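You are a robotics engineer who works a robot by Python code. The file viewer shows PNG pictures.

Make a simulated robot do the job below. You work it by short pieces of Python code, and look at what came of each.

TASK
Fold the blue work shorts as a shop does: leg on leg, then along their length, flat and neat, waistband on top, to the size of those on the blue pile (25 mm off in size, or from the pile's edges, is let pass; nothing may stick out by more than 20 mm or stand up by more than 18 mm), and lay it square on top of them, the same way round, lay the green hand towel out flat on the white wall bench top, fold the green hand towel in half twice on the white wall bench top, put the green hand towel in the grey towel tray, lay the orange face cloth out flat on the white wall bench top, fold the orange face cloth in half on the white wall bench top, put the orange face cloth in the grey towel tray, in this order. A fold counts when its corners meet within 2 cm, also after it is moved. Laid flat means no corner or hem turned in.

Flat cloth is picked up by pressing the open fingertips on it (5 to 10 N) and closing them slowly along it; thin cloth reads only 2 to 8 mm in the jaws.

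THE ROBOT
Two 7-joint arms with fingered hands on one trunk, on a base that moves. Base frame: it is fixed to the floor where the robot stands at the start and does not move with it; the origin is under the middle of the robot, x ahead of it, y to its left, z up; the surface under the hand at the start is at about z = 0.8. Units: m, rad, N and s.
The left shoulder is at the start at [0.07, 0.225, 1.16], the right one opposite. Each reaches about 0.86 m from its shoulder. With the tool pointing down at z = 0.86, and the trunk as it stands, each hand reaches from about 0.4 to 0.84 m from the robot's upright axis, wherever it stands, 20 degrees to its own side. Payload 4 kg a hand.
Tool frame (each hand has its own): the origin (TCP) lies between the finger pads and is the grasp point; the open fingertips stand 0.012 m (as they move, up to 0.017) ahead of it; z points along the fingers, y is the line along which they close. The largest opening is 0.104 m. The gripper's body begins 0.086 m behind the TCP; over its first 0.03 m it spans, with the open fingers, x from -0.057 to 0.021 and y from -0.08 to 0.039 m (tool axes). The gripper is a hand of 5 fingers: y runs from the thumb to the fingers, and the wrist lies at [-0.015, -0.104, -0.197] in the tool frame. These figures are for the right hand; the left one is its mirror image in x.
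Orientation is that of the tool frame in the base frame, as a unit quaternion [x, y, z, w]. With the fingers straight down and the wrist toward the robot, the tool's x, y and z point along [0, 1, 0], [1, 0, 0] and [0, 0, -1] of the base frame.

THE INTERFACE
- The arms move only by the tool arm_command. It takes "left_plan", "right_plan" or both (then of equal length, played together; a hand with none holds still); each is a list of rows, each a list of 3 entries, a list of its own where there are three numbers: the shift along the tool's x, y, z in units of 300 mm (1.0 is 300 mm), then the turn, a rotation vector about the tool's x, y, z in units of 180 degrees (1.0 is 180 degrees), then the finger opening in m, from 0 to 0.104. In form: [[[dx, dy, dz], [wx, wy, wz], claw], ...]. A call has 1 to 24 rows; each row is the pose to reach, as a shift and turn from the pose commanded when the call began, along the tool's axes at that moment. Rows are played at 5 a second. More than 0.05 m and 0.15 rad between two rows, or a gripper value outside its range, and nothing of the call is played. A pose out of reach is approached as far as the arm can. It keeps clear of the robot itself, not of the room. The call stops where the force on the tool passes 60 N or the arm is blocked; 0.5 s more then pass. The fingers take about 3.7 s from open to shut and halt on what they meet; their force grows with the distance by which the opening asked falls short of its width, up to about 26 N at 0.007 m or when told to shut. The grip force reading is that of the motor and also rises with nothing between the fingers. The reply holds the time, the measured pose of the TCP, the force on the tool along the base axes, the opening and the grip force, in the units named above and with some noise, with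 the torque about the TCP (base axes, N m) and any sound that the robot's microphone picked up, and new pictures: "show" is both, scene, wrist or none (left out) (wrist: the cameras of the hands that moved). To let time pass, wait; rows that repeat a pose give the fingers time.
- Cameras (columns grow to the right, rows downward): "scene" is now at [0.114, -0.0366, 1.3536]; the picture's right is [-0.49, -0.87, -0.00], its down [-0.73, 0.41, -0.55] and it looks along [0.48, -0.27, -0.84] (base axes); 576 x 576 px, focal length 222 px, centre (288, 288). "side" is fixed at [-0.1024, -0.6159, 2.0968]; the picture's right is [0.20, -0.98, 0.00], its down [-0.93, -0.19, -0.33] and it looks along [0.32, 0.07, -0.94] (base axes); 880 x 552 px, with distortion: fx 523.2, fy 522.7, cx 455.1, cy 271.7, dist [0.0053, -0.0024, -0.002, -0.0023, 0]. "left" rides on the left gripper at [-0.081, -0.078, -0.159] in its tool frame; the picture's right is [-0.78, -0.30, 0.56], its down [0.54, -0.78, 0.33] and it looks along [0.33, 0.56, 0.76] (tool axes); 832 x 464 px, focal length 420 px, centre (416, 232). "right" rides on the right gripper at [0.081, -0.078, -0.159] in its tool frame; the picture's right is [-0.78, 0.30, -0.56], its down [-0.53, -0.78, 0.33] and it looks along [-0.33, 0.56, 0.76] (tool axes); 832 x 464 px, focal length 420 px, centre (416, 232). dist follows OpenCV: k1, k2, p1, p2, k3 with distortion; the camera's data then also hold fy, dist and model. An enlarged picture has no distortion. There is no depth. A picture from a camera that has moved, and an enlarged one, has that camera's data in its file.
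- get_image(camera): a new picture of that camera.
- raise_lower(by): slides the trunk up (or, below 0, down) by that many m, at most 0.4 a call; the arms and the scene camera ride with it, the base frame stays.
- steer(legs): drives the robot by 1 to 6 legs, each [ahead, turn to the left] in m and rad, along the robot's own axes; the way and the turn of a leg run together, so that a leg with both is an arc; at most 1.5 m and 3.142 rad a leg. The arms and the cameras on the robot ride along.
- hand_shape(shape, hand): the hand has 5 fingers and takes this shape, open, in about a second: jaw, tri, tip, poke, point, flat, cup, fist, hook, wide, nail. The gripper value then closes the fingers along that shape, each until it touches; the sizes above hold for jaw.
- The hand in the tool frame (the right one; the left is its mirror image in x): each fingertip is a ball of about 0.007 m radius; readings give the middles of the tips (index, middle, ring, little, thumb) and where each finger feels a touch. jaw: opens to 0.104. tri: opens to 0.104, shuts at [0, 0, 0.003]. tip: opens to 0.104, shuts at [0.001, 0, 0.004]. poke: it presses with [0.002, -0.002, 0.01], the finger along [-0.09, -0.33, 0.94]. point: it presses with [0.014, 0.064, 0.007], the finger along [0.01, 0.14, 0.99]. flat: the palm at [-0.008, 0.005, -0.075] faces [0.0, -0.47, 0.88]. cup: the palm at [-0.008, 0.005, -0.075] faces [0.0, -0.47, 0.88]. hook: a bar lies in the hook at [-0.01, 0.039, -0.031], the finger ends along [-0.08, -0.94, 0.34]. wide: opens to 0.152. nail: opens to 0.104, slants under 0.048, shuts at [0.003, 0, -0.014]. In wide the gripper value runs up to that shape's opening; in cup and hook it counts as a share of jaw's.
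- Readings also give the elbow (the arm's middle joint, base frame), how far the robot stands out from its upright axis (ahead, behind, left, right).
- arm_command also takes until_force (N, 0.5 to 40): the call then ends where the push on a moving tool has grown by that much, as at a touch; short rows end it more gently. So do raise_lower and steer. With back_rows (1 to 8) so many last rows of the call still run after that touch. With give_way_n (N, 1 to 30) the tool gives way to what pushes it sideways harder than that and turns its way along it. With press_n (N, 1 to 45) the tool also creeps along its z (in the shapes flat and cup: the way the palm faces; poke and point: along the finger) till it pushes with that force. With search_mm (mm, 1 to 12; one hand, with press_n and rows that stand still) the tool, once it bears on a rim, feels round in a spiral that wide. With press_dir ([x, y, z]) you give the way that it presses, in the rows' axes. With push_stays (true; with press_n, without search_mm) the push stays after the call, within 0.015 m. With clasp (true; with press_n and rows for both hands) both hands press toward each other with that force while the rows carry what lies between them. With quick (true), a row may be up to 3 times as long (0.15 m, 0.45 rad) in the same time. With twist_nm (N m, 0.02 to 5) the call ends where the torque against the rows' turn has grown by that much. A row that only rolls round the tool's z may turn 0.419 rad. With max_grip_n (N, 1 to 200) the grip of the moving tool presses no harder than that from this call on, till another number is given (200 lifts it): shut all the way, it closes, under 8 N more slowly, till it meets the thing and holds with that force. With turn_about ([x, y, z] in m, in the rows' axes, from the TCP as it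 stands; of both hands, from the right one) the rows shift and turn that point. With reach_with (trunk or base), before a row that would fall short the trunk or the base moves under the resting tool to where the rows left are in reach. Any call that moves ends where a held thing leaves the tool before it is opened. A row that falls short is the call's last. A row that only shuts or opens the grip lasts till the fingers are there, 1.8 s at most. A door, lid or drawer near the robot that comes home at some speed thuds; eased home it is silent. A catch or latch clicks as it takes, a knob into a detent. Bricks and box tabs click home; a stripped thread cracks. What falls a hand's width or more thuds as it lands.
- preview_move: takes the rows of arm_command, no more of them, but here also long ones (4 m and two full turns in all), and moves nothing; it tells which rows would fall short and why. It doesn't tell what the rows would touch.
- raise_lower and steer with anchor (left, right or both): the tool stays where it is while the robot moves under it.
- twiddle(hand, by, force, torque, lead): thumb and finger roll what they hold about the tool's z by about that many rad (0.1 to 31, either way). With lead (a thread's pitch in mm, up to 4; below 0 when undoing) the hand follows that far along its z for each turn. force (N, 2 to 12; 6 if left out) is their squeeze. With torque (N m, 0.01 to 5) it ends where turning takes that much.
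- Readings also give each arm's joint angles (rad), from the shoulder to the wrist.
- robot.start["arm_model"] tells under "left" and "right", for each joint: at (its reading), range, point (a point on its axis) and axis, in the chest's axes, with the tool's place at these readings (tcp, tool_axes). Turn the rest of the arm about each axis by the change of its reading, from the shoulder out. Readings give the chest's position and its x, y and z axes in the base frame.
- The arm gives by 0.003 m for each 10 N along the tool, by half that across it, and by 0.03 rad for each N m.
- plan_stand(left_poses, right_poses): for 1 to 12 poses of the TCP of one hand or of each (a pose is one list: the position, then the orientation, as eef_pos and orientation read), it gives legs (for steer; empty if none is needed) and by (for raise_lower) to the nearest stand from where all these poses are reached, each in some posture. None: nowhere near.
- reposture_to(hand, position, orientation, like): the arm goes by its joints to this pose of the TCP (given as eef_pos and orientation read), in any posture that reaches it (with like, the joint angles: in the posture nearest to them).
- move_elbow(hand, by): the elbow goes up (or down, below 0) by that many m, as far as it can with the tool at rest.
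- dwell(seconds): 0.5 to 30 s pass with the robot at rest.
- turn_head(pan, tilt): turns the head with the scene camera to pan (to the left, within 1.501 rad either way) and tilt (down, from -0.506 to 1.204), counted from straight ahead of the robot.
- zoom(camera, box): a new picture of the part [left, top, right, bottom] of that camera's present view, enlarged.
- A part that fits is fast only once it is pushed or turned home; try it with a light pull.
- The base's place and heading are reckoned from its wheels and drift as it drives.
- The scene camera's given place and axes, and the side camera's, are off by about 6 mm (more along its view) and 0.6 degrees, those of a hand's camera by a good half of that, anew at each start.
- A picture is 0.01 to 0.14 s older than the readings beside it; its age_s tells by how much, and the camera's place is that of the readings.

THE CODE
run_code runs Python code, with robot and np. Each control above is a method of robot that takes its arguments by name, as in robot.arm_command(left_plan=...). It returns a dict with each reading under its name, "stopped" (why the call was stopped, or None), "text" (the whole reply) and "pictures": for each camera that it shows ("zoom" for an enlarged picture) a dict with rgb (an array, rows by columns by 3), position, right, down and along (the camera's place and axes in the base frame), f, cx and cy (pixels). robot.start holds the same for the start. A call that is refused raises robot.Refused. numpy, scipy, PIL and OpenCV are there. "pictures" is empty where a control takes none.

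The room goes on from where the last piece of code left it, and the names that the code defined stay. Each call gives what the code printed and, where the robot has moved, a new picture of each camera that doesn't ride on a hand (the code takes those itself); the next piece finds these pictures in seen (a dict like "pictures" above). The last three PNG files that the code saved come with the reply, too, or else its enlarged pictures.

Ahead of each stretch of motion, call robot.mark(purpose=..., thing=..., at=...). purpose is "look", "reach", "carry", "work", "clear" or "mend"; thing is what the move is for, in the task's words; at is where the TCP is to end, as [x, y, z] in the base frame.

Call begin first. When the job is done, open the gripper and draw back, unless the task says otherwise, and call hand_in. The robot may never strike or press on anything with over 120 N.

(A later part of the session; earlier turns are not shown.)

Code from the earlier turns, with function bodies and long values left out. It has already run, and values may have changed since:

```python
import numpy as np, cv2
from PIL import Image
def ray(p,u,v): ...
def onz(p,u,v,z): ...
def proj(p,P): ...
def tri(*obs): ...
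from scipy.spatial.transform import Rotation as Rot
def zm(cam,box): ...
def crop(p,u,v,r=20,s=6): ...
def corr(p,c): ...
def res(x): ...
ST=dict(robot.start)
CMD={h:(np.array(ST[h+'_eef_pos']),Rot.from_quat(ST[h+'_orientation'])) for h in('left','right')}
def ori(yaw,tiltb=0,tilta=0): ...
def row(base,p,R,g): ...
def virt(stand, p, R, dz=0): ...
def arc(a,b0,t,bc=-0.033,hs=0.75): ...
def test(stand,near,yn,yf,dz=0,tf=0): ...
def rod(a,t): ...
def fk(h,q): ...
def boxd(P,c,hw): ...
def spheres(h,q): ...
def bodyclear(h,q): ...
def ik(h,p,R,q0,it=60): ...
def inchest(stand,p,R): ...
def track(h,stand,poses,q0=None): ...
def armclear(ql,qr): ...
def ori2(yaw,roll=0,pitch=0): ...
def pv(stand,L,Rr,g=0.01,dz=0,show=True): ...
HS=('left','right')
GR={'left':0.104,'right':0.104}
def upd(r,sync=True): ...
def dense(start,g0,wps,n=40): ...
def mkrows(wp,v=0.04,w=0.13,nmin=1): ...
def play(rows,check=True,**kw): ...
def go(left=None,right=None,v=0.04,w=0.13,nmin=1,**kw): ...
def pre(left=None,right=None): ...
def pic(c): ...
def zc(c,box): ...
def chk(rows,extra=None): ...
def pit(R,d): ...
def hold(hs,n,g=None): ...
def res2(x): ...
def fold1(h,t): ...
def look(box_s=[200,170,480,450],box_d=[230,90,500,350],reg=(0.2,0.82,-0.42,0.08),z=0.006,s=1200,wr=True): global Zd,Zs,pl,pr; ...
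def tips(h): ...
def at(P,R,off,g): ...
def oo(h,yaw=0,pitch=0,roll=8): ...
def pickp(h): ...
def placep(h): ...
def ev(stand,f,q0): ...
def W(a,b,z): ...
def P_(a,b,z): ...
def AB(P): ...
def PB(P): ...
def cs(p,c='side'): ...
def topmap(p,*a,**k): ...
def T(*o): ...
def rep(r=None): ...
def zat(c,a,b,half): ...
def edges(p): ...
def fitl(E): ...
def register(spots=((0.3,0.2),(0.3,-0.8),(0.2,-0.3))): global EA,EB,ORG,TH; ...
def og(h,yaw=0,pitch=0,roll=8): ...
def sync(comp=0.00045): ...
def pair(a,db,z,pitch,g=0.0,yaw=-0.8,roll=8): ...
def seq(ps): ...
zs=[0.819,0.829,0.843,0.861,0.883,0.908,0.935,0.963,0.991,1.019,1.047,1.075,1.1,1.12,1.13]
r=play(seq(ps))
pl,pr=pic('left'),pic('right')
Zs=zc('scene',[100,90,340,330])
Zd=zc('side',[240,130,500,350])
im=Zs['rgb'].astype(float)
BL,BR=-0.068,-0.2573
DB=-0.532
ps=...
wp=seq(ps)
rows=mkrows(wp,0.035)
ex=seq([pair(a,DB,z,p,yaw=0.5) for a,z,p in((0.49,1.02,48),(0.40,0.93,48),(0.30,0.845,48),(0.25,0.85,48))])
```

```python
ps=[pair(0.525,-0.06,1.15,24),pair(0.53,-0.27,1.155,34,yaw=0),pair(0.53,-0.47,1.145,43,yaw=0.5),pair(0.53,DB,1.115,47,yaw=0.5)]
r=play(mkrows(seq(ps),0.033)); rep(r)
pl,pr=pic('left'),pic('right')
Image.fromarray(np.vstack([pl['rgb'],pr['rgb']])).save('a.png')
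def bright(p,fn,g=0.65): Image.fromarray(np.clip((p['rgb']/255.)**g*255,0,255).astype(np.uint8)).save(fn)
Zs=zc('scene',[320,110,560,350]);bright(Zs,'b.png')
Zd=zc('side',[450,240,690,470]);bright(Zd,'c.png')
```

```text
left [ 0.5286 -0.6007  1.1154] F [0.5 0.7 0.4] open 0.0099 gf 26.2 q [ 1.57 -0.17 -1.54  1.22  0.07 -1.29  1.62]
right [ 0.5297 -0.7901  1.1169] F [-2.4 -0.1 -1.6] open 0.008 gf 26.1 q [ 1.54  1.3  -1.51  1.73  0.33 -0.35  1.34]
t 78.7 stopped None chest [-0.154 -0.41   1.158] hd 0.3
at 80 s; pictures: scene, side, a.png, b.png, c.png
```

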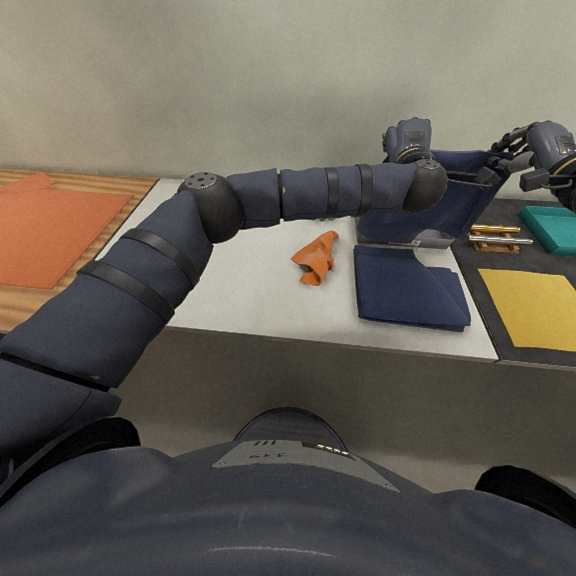

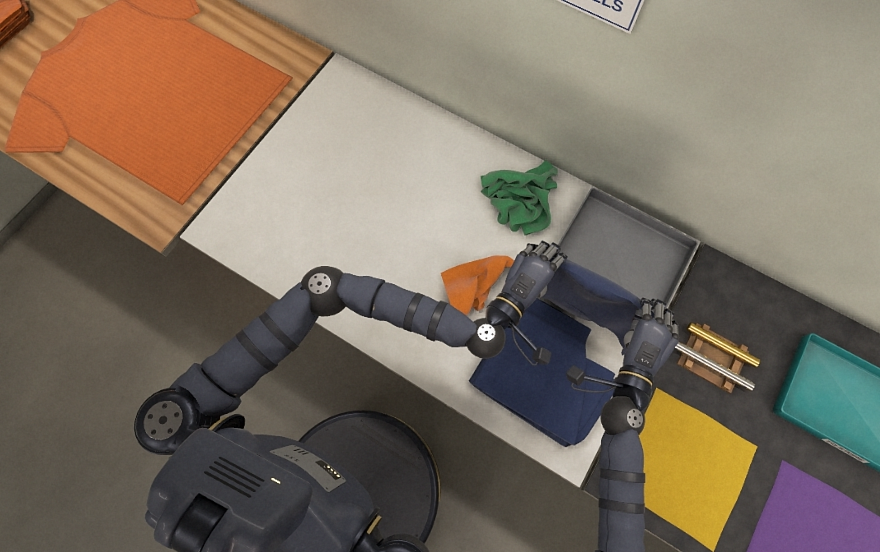

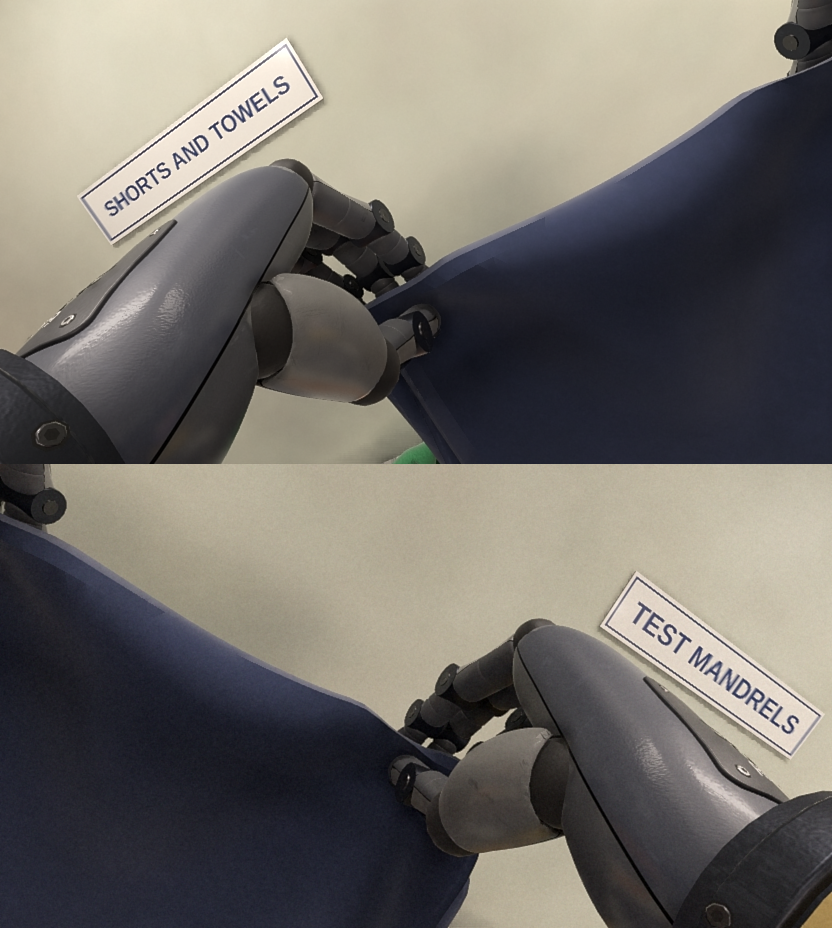

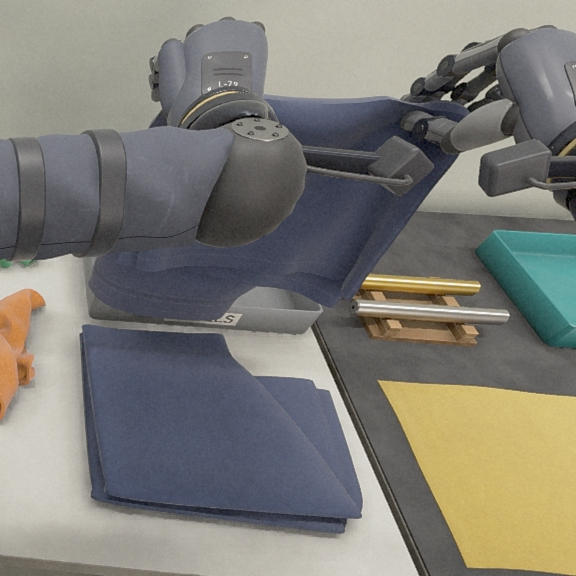

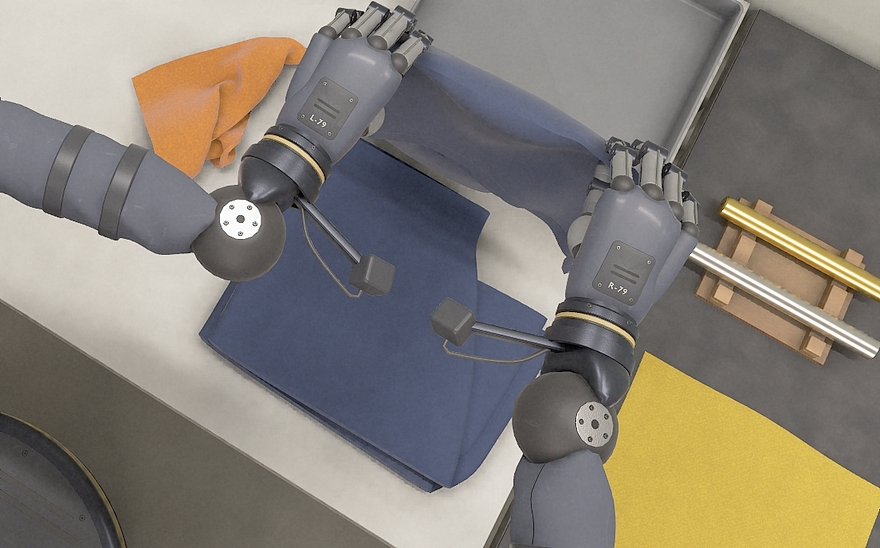

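```python
Zs=zc('scene',[345,190,475,270]);bright(Zs,'a.png',0.55)
Zd=zc('side',[535,265,635,345]);bright(Zd,'b.png',0.55)
```

```text
at 80 s; pictures: a.png, b.png
```

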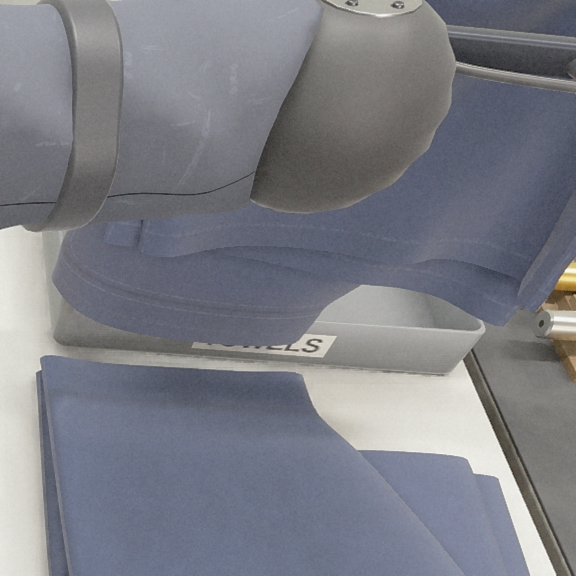

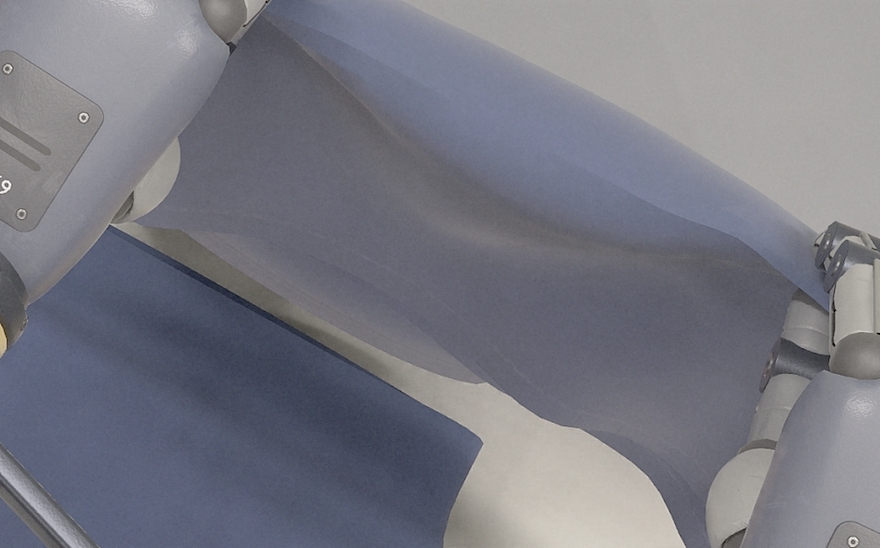

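```python
T((Zs,295,342),(Zd,488,383))
for z in(0.85,0.86): print('waist',[PB(onz(Zs,u,v,z)).round(3) for u,v in((55,280),(100,325),(200,340),(295,342))],[PB(onz(Zd,u,v,z)).round(3) for u,v in((200,245),(300,305),(400,358))])
for z in(0.92,0.935): print('hem',[PB(onz(Zs,u,v,z)).round(3) for u,v in((108,245),(160,256),(280,248),(380,266),(500,325),(525,310))],[PB(onz(Zd,u,v,z)).round(3) for u,v in((150,228),(300,240),(450,345),(560,425),(682,545))])
```

```text
[ 0.5562 -0.7468  0.8397] [0.0013 0.0013]
waist [array([ 0.597, -0.57 ,  0.85 ]), array([ 0.549, -0.599,  0.85 ]), array([ 0.54, -0.67,  0.85]), array([ 0.545, -0.739,  0.85 ])] [array([ 0.544, -0.634,  0.85 ]), array([ 0.542, -0.676,  0.85 ]), array([ 0.544, -0.716,  0.85 ])]
waist [array([ 0.584, -0.567,  0.86 ]), array([ 0.538, -0.595,  0.86 ]), array([ 0.529, -0.665,  0.86 ]), array([ 0.534, -0.732,  0.86 ])] [array([ 0.54 , -0.634,  0.86 ]), array([ 0.539, -0.675,  0.86 ]), array([ 0.54 , -0.715,  0.86 ])]
hem [array([ 0.55 , -0.585,  0.92 ]), array([ 0.542, -0.619,  0.92 ]), array([ 0.559, -0.701,  0.92 ]), array([ 0.546, -0.764,  0.92 ]), array([ 0.495, -0.824,  0.92 ]), array([ 0.511, -0.845,  0.92 ])] [array([ 0.516, -0.616,  0.92 ]), array([ 0.539, -0.662,  0.92 ]), array([ 0.532, -0.722,  0.92 ]), array([ 0.527, -0.767,  0.92 ]), array([ 0.511, -0.82 ,  0.92 ])]
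hem [array([ 0.53 , -0.578,  0.935]), array([ 0.522, -0.611,  0.935]), array([ 0.538, -0.69 ,  0.935]), array([ 0.526, -0.751,  0.935]), array([ 0.477, -0.81 ,  0.935]), array([ 0.493, -0.83 ,  0.935])] [array([ 0.511, -0.616,  0.935]), array([ 0.534, -0.661,  0.935]), array([ 0.527, -0.721,  0.935]), array([ 0.521, -0.765,  0.935]), array([ 0.506, -0.817,  0.935])]
at 80 s; pictures: none, as the robot has not moved
```

```python
sync()
BL,BR=-0.068,-0.2573
ps=[pair(a,DB,z,p,yaw=0.5) for a,z,p in((0.533,1.10,48),(0.531,1.085,48),(0.521,1.07,49),(0.508,1.055,50),(0.495,1.04,51),(0.483,1.025,52))]
r=play(seq(ps)); rep(r)
Zs=zc('scene',[335,160,515,340]);bright(Zs,'b.png')
Zd=zc('side',[480,260,680,430]);bright(Zd,'c.png')
```

```text
left [ 0.4824 -0.6003  1.025 ] F [-0.2  3.1  0.4] open 0.0099 gf 25.9 q [ 1.3  -0.14 -1.6   1.36 -0.28 -1.41  1.71]
right [ 0.4831 -0.7891  1.0257] F [-1.   0.  -0.8] open 0.0072 gf 26.2 q [ 0.86  1.37 -1.1   1.86 -0.68 -0.4   2.17]
t 82.2 stopped None chest [-0.154 -0.411  1.162] hd 0.3
at 83 s; pictures: scene, side, b.png, c.png
```

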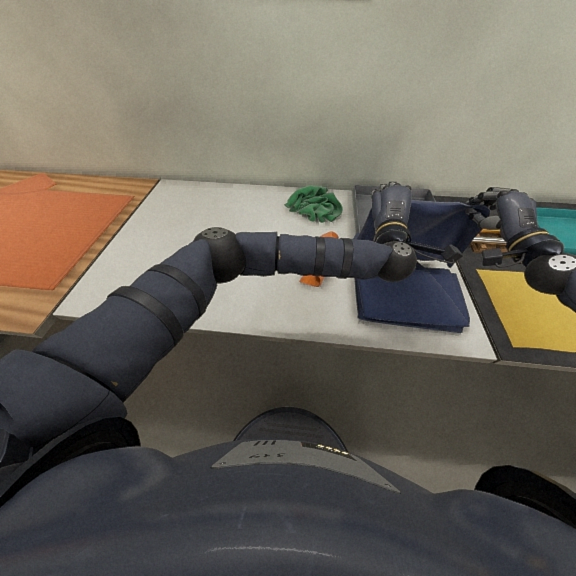

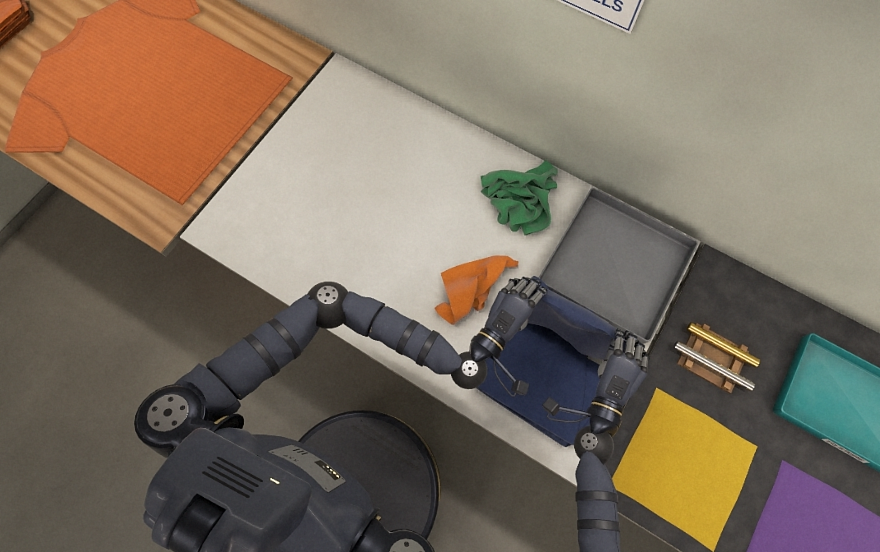

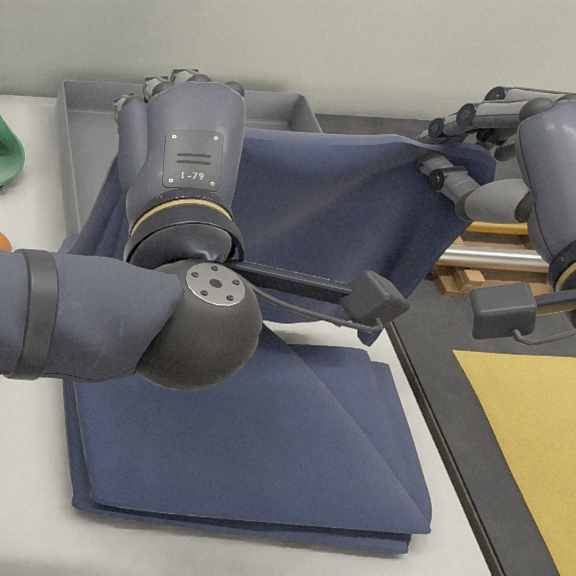

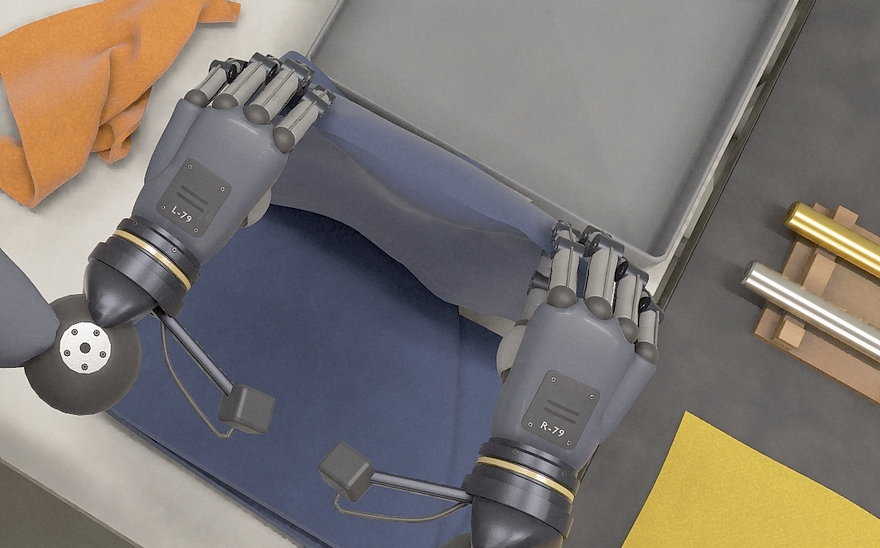

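```python
ps=[pair(a,DB,z,p,yaw=0.5) for a,z,p in((0.465,1.013,52),(0.44,0.999,52),(0.413,0.981,52),(0.387,0.959,52),(0.363,0.935,52),(0.341,0.91,52),(0.322,0.886,52),(0.307,0.864,52),(0.298,0.849,52))]
r=play(seq(ps)); rep(r)
def lookpile(wr=True):
    global Zs,Zd,pl,pr
    Zs=zc('scene',[335,215,495,375]); Zd=zc('side',[450,270,650,470])
    Image.fromarray(np.hstack([np.clip((topmap(p,0.2,0.62,-0.92,-0.5,0.83,1500)/255.)**0.7*255,0,255).astype(np.uint8) for p in(Zd,Zs)])).save('b.png')
    bright(Zs,'c.png')
    if wr:
        pl,pr=pic('left'),pic('right'); bright({'rgb':np.vstack([pl['rgb'],pr['rgb']])},'a.png',0.75)
    else: bright(Zd,'a.png')
lookpile()
```

```text
left [ 0.2956 -0.601   0.8528] F [-0.2  1.3  8.4] open 0.0103 gf 26.3 q [ 0.57 -0.14 -1.62  1.5  -1.01 -1.54  1.64]
right [ 0.2972 -0.7886  0.8501] F [-0.   0.6  1.6] open 0.0072 gf 25.7 q [ 0.37  1.5  -1.4   1.99 -1.44 -1.06  2.73]
t 85.1 stopped None chest [-0.156 -0.41   1.162] hd 0.3
at 86 s; pictures: scene, side, b.png, c.png, a.png
```

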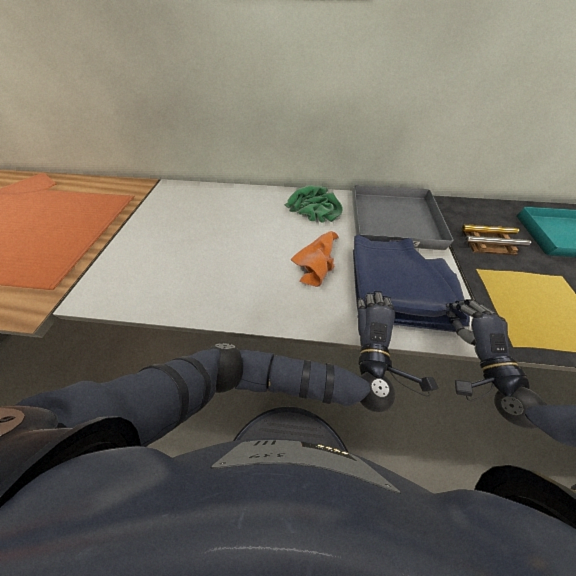

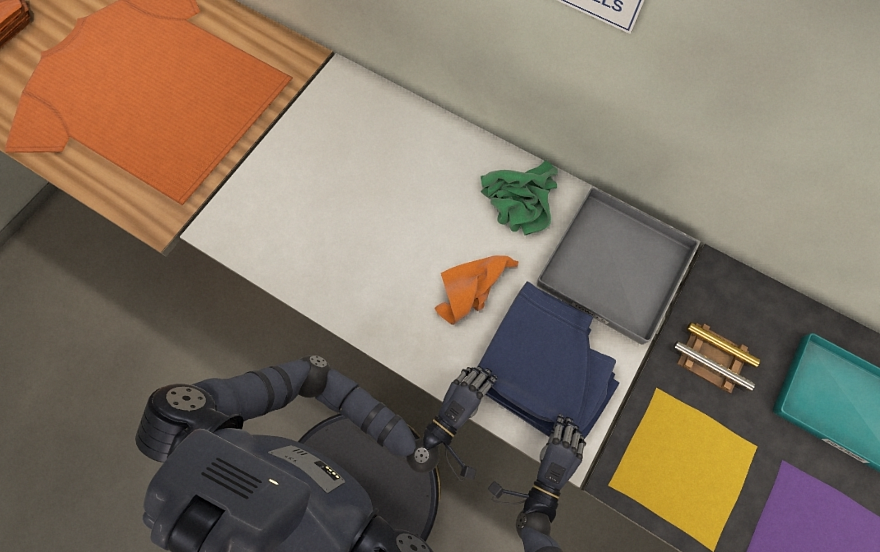

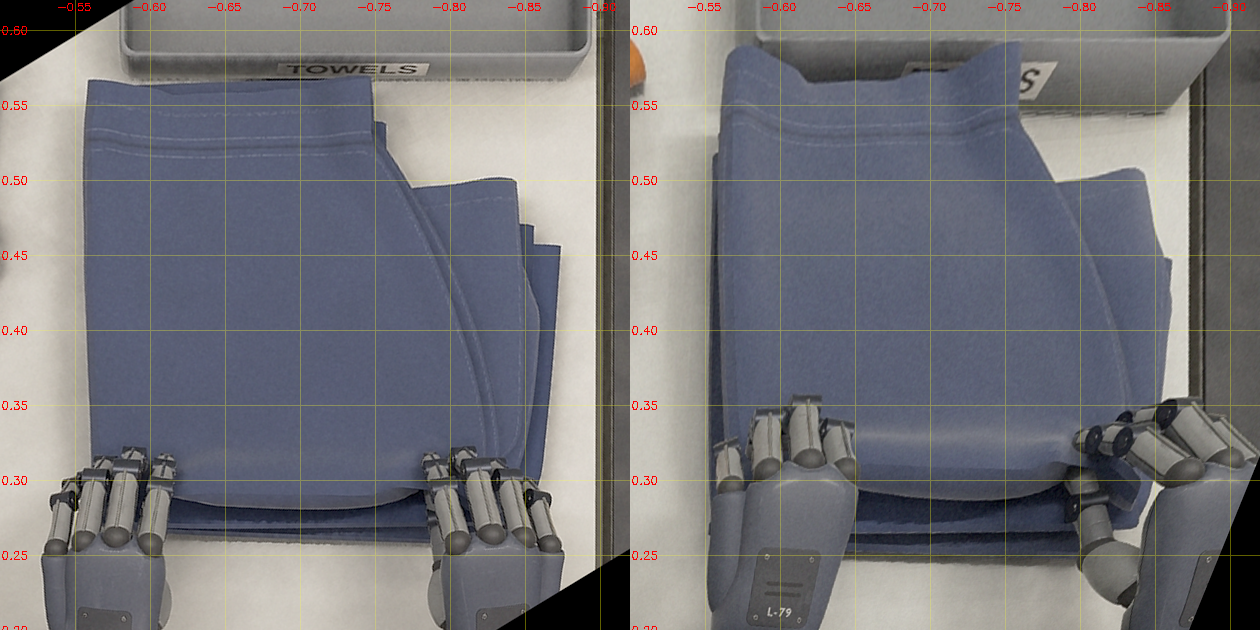

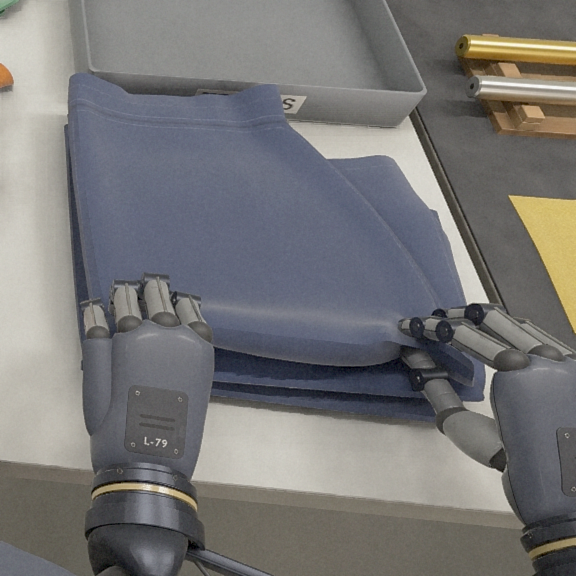

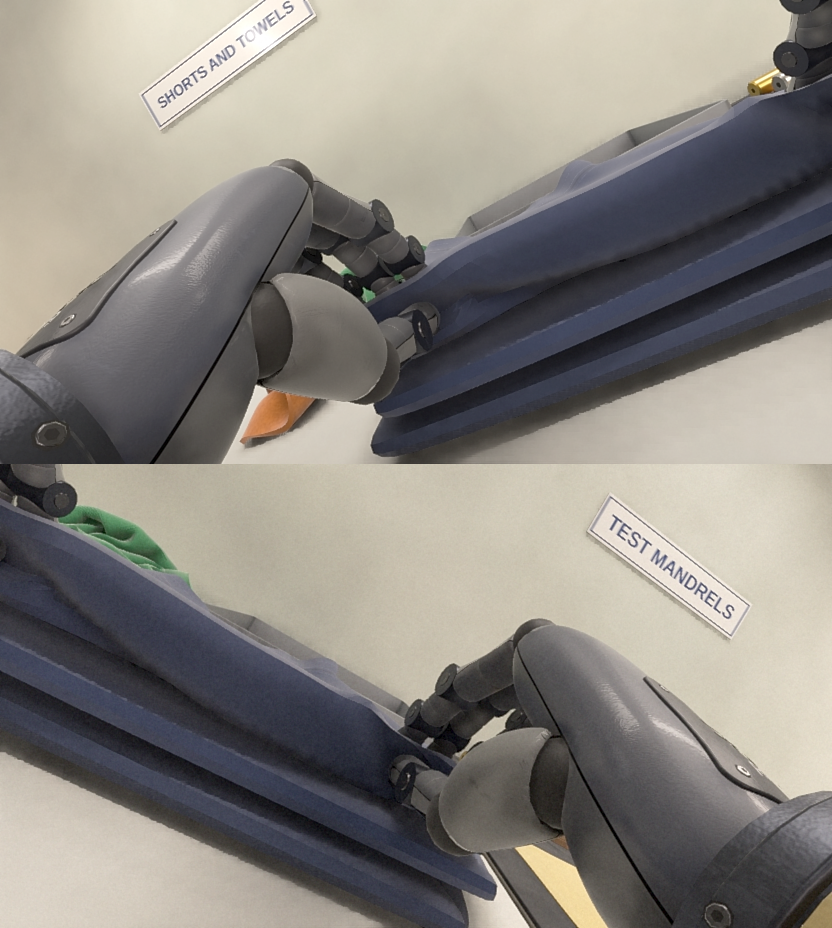

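```python
sync()
ps=[pair(a,db,z,p,yaw=0.5) for a,db,z,p in((0.296,DB,0.856,51),(0.289,DB-0.0015,0.856,50),(0.283,DB-0.003,0.855,50),(0.280,DB-0.003,0.853,50))]
r=play(seq(ps)); rep(r); lookpile()
```

```text
left [ 0.2817 -0.6022  0.853 ] F [1.  2.  1.9] open 0.0099 gf 25.9 q [ 0.55 -0.15 -1.61  1.54 -0.99 -1.57  1.58]
right [ 0.2822 -0.7928  0.853 ] F [0.8 0.2 0.5] open 0.0072 gf 26.2 q [ 0.35  1.56 -1.41  2.04 -1.42 -1.04  2.73]
t 86.8 stopped None chest [-0.154 -0.41   1.162] hd 0.3
at 88 s; pictures: scene, side, b.png, c.png, a.png
```

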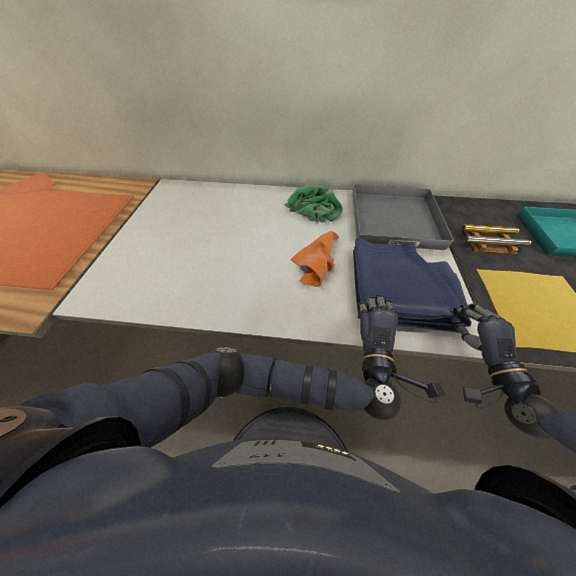

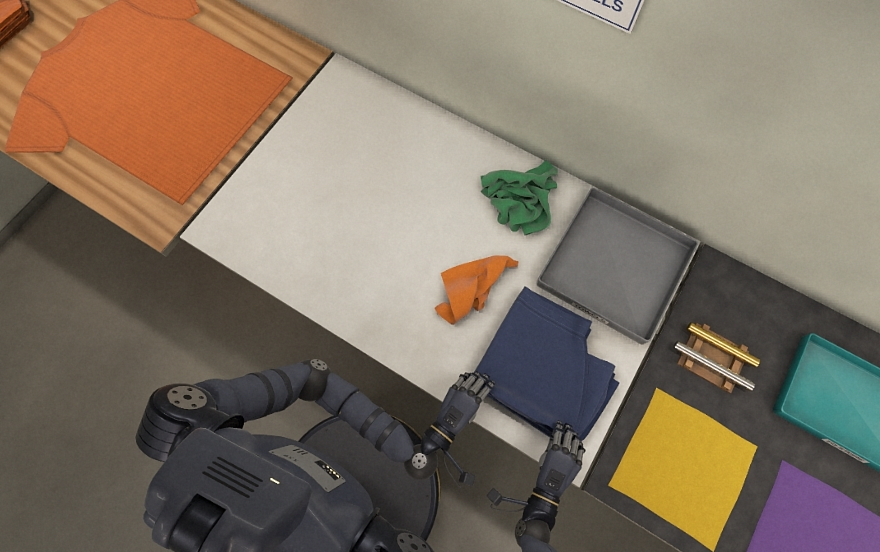

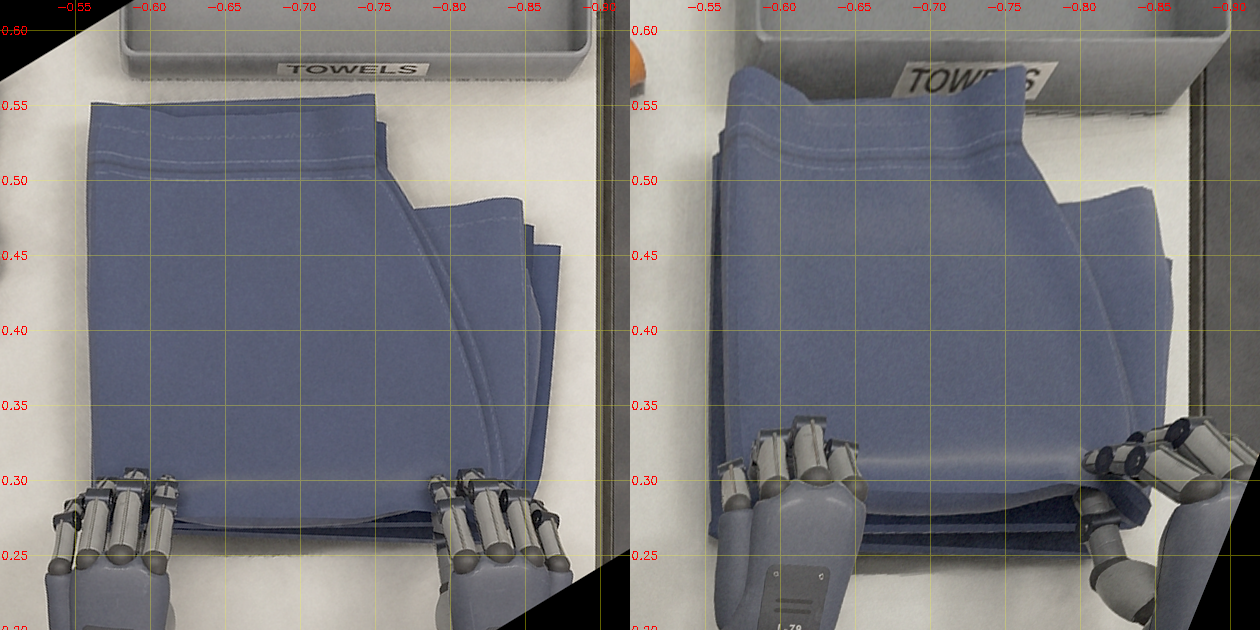

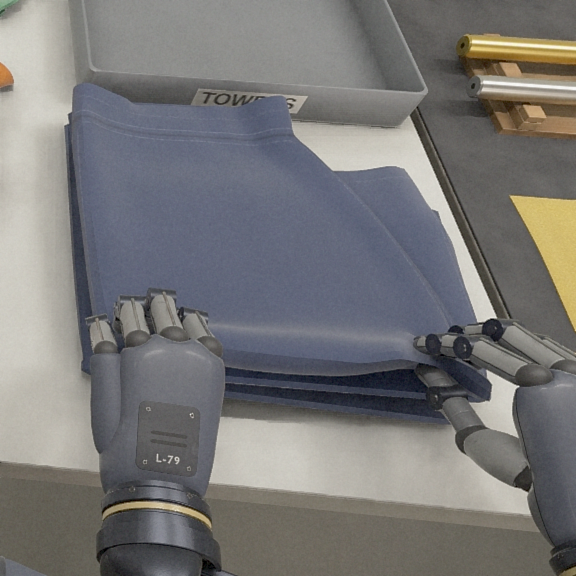

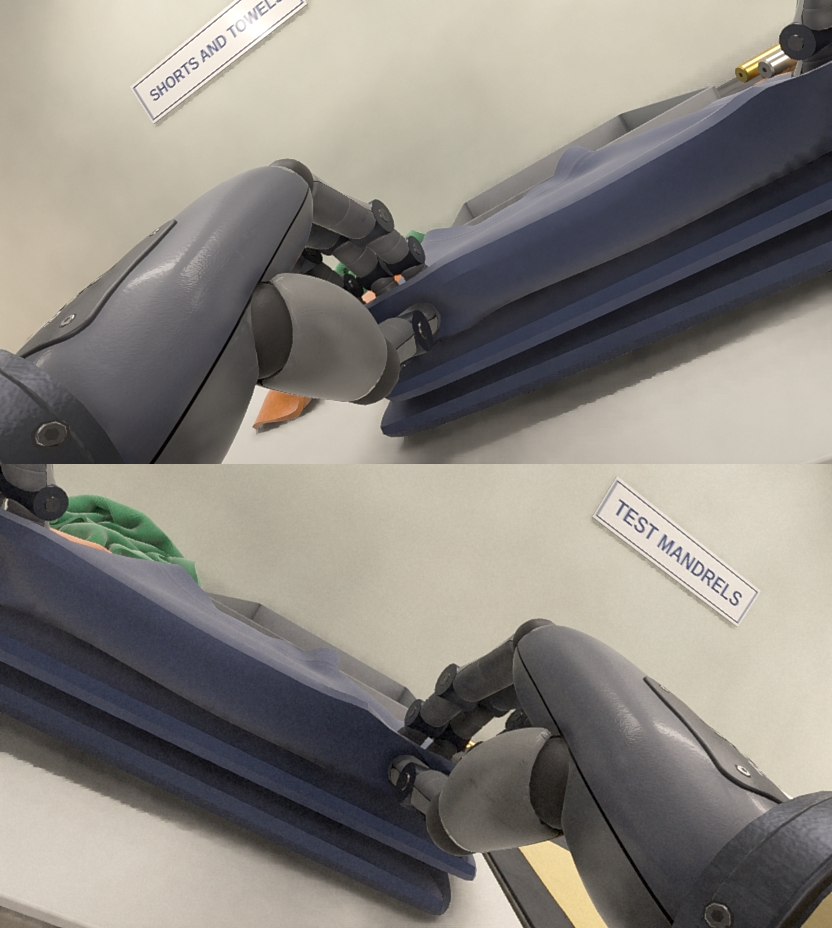

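```python
sync(); GR['left']=GR['right']=0.008
D2=DB-0.003
ps=[pair(a,D2,z,p,g,yaw=0.5) for a,z,p,g in((0.281,0.855,50,0.015),(0.281,0.859,50,0.022),(0.279,0.862,49,0.029),(0.272,0.864,47,0.034),(0.26,0.866,44,0.036),(0.247,0.871,40,0.036),(0.238,0.885,34,0.034),(0.24,0.905,26,0.03))]
robot.mark(purpose='clear',thing='blue work shorts',at=ps[-1]['right'][0].tolist())
r=play(seq(ps)); rep(r); lookpile()
```

```text
left [ 0.2391 -0.6039  0.9047] F [-0.8  0.8 -0.4] open 0.0293 gf 0.0 q [ 0.74 -0.23 -1.52  1.82 -0.42 -1.88  1.43]
right [ 0.2407 -0.7924  0.9047] F [-1.1  0.2  0.3] open 0.03 gf 0.1 q [ 0.37  1.95 -1.22  2.37 -0.9  -0.57  2.56]
t 90.6 stopped None chest [-0.154 -0.411  1.161] hd 0.3
at 91 s; pictures: scene, side, b.png, c.png, a.png
```

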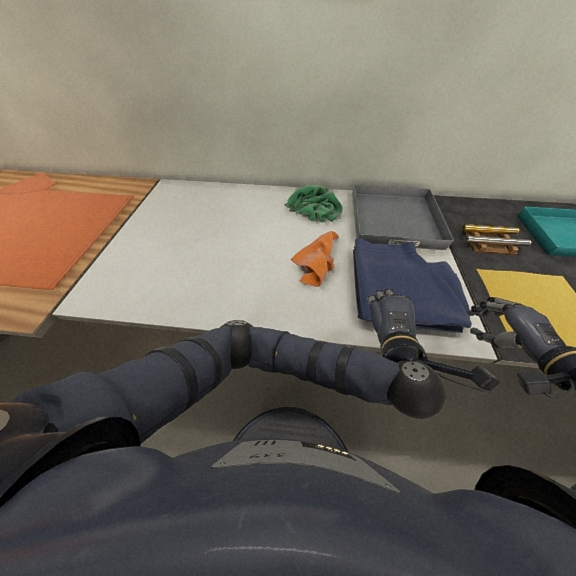

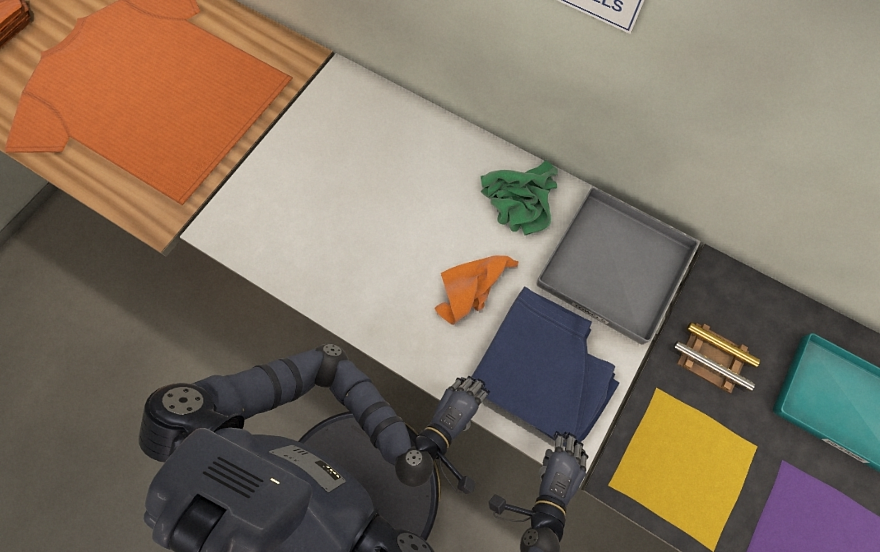

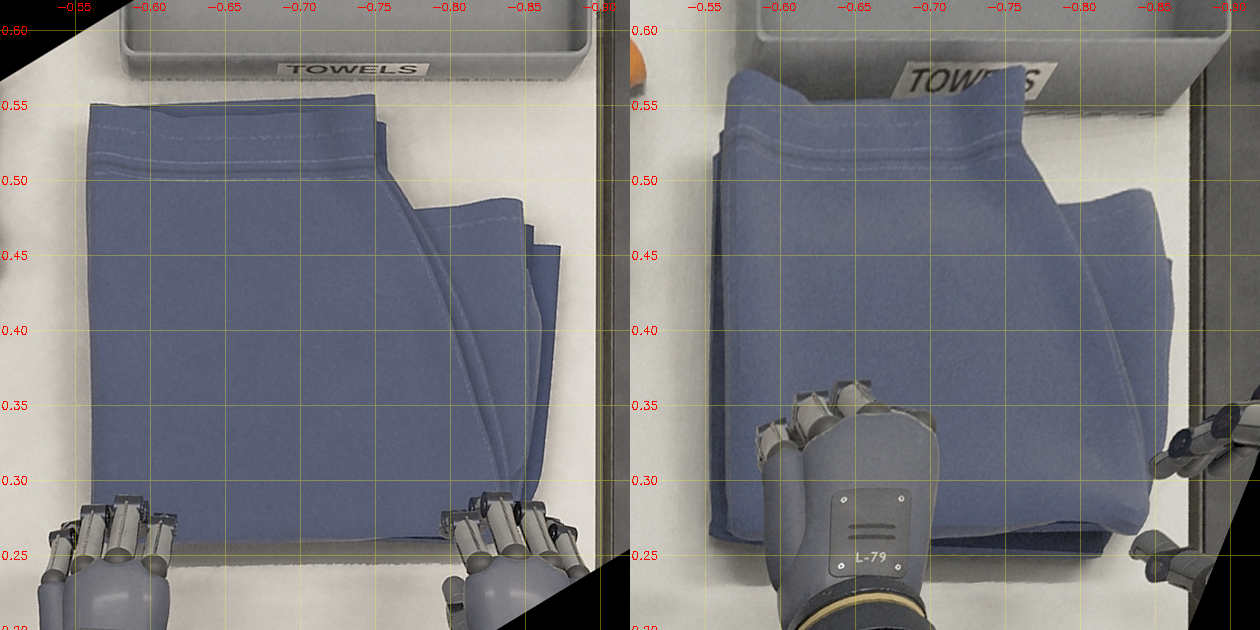

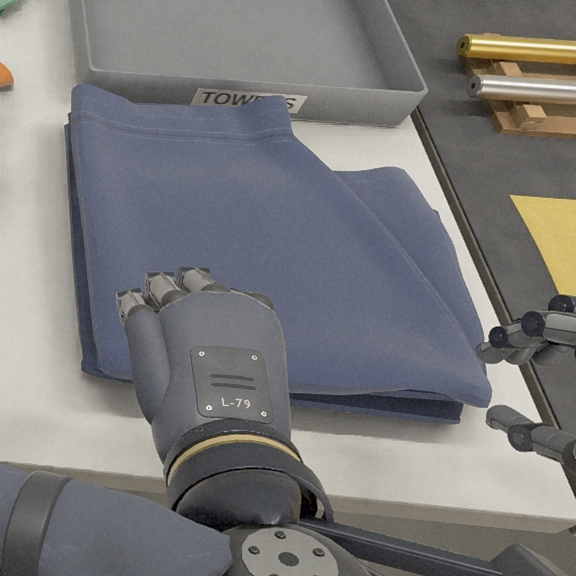

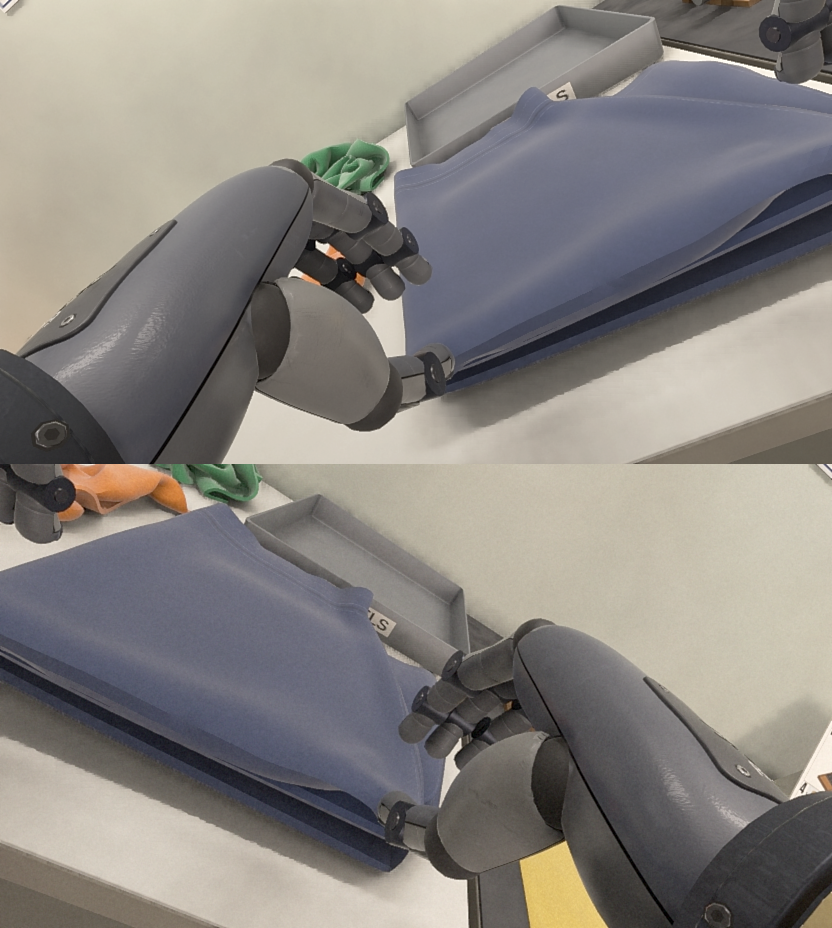

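```python
FL_,FR_=pl,pr
sync()
RLp=pit(ori(-35,0,12),0); RRp=ori(25,0,8)
Lw=[(P_(0.33,-0.58,0.93),pit(og('left',-15,18,6),0),0.02),(P_(0.515,-0.572,0.895),RLp,0.014)]
Rw=[(P_(0.33,-0.78,0.93),pit(og('right',10,16,6),0),0.02),(P_(0.518,-0.738,0.895),RRp,0.014)]
rows=mkrows({'left':Lw,'right':Rw},0.04)
print(chk(rows,{'left':[(P_(0.52,-0.572,0.835),RLp,0.014)],'right':[(P_(0.523,-0.738,0.835),RRp,0.014)]}))
```

```text
right hand would fall short: row 9 (row 9: joint 1, 2 at its end (1 is at the shoulder); short by 0.022 m and 0.0 rad; another posture of the arm reaches the last pose; with reach_with the robot looks for a place from which the rows are in reach)
at 91 s; pictures: scene, side
```

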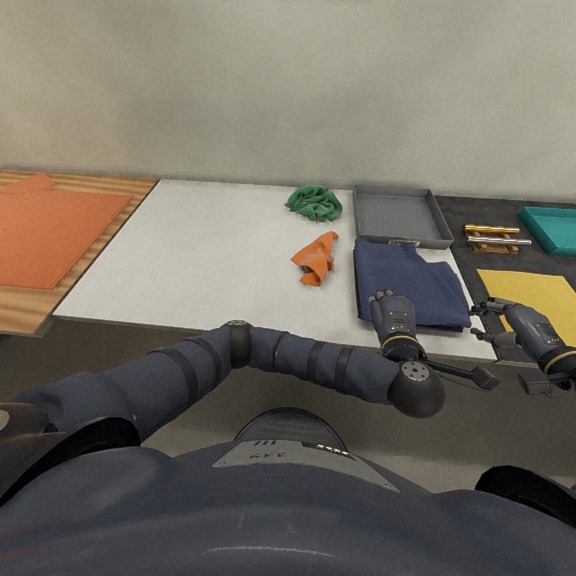

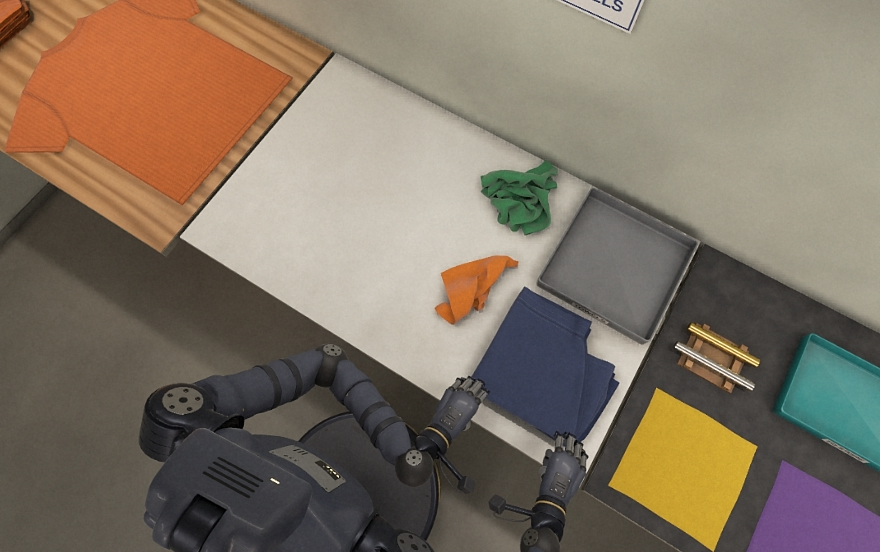

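```python
for mid in [(P_(0.33,-0.80,0.90),og('right',0,30,6)),(P_(0.36,-0.82,0.90),og('right',-10,25,6)),(P_(0.36,-0.80,0.92),og('right',0,35,6)),(P_(0.36,-0.76,0.89),og('right',20,20,6))]:
    Rw=[(*mid,0.02),(P_(0.518,-0.738,0.895),RRp,0.014)]
    rows=mkrows({'left':Lw,'right':Rw},0.04)
    print(PB(mid[0]),chk(rows,{'left':[(P_(0.52,-0.572,0.835),RLp,0.014)],'right':[(P_(0.523,-0.738,0.835),RRp,0.014)]})[:150])
print(PB(ST['right_elbow']),PB(ST['left_elbow']))
a1=zc('left',[430,40,832,400]); a2=zc('right',[0,20,460,420]); bright(a1,'a.png');bright(a2,'b.png')
```

```text
[ 0.33 -0.8   0.9 ] every row is in reach
[ 0.36 -0.82  0.9 ] every row is in reach
[ 0.36 -0.8   0.92] every row is in reach
[ 0.36 -0.76  0.89] right hand would fall short: row 9 (row 9: joint 1, 2 at its end (1 is at the shoulder); short by 0.022 m and 0.0 rad; another posture of the arm reac
[-0.11333786 -0.94903726  1.261     ] [ 0.12864111 -0.27754817  0.927     ]
at 91 s; pictures: scene, side, a.png, b.png
```

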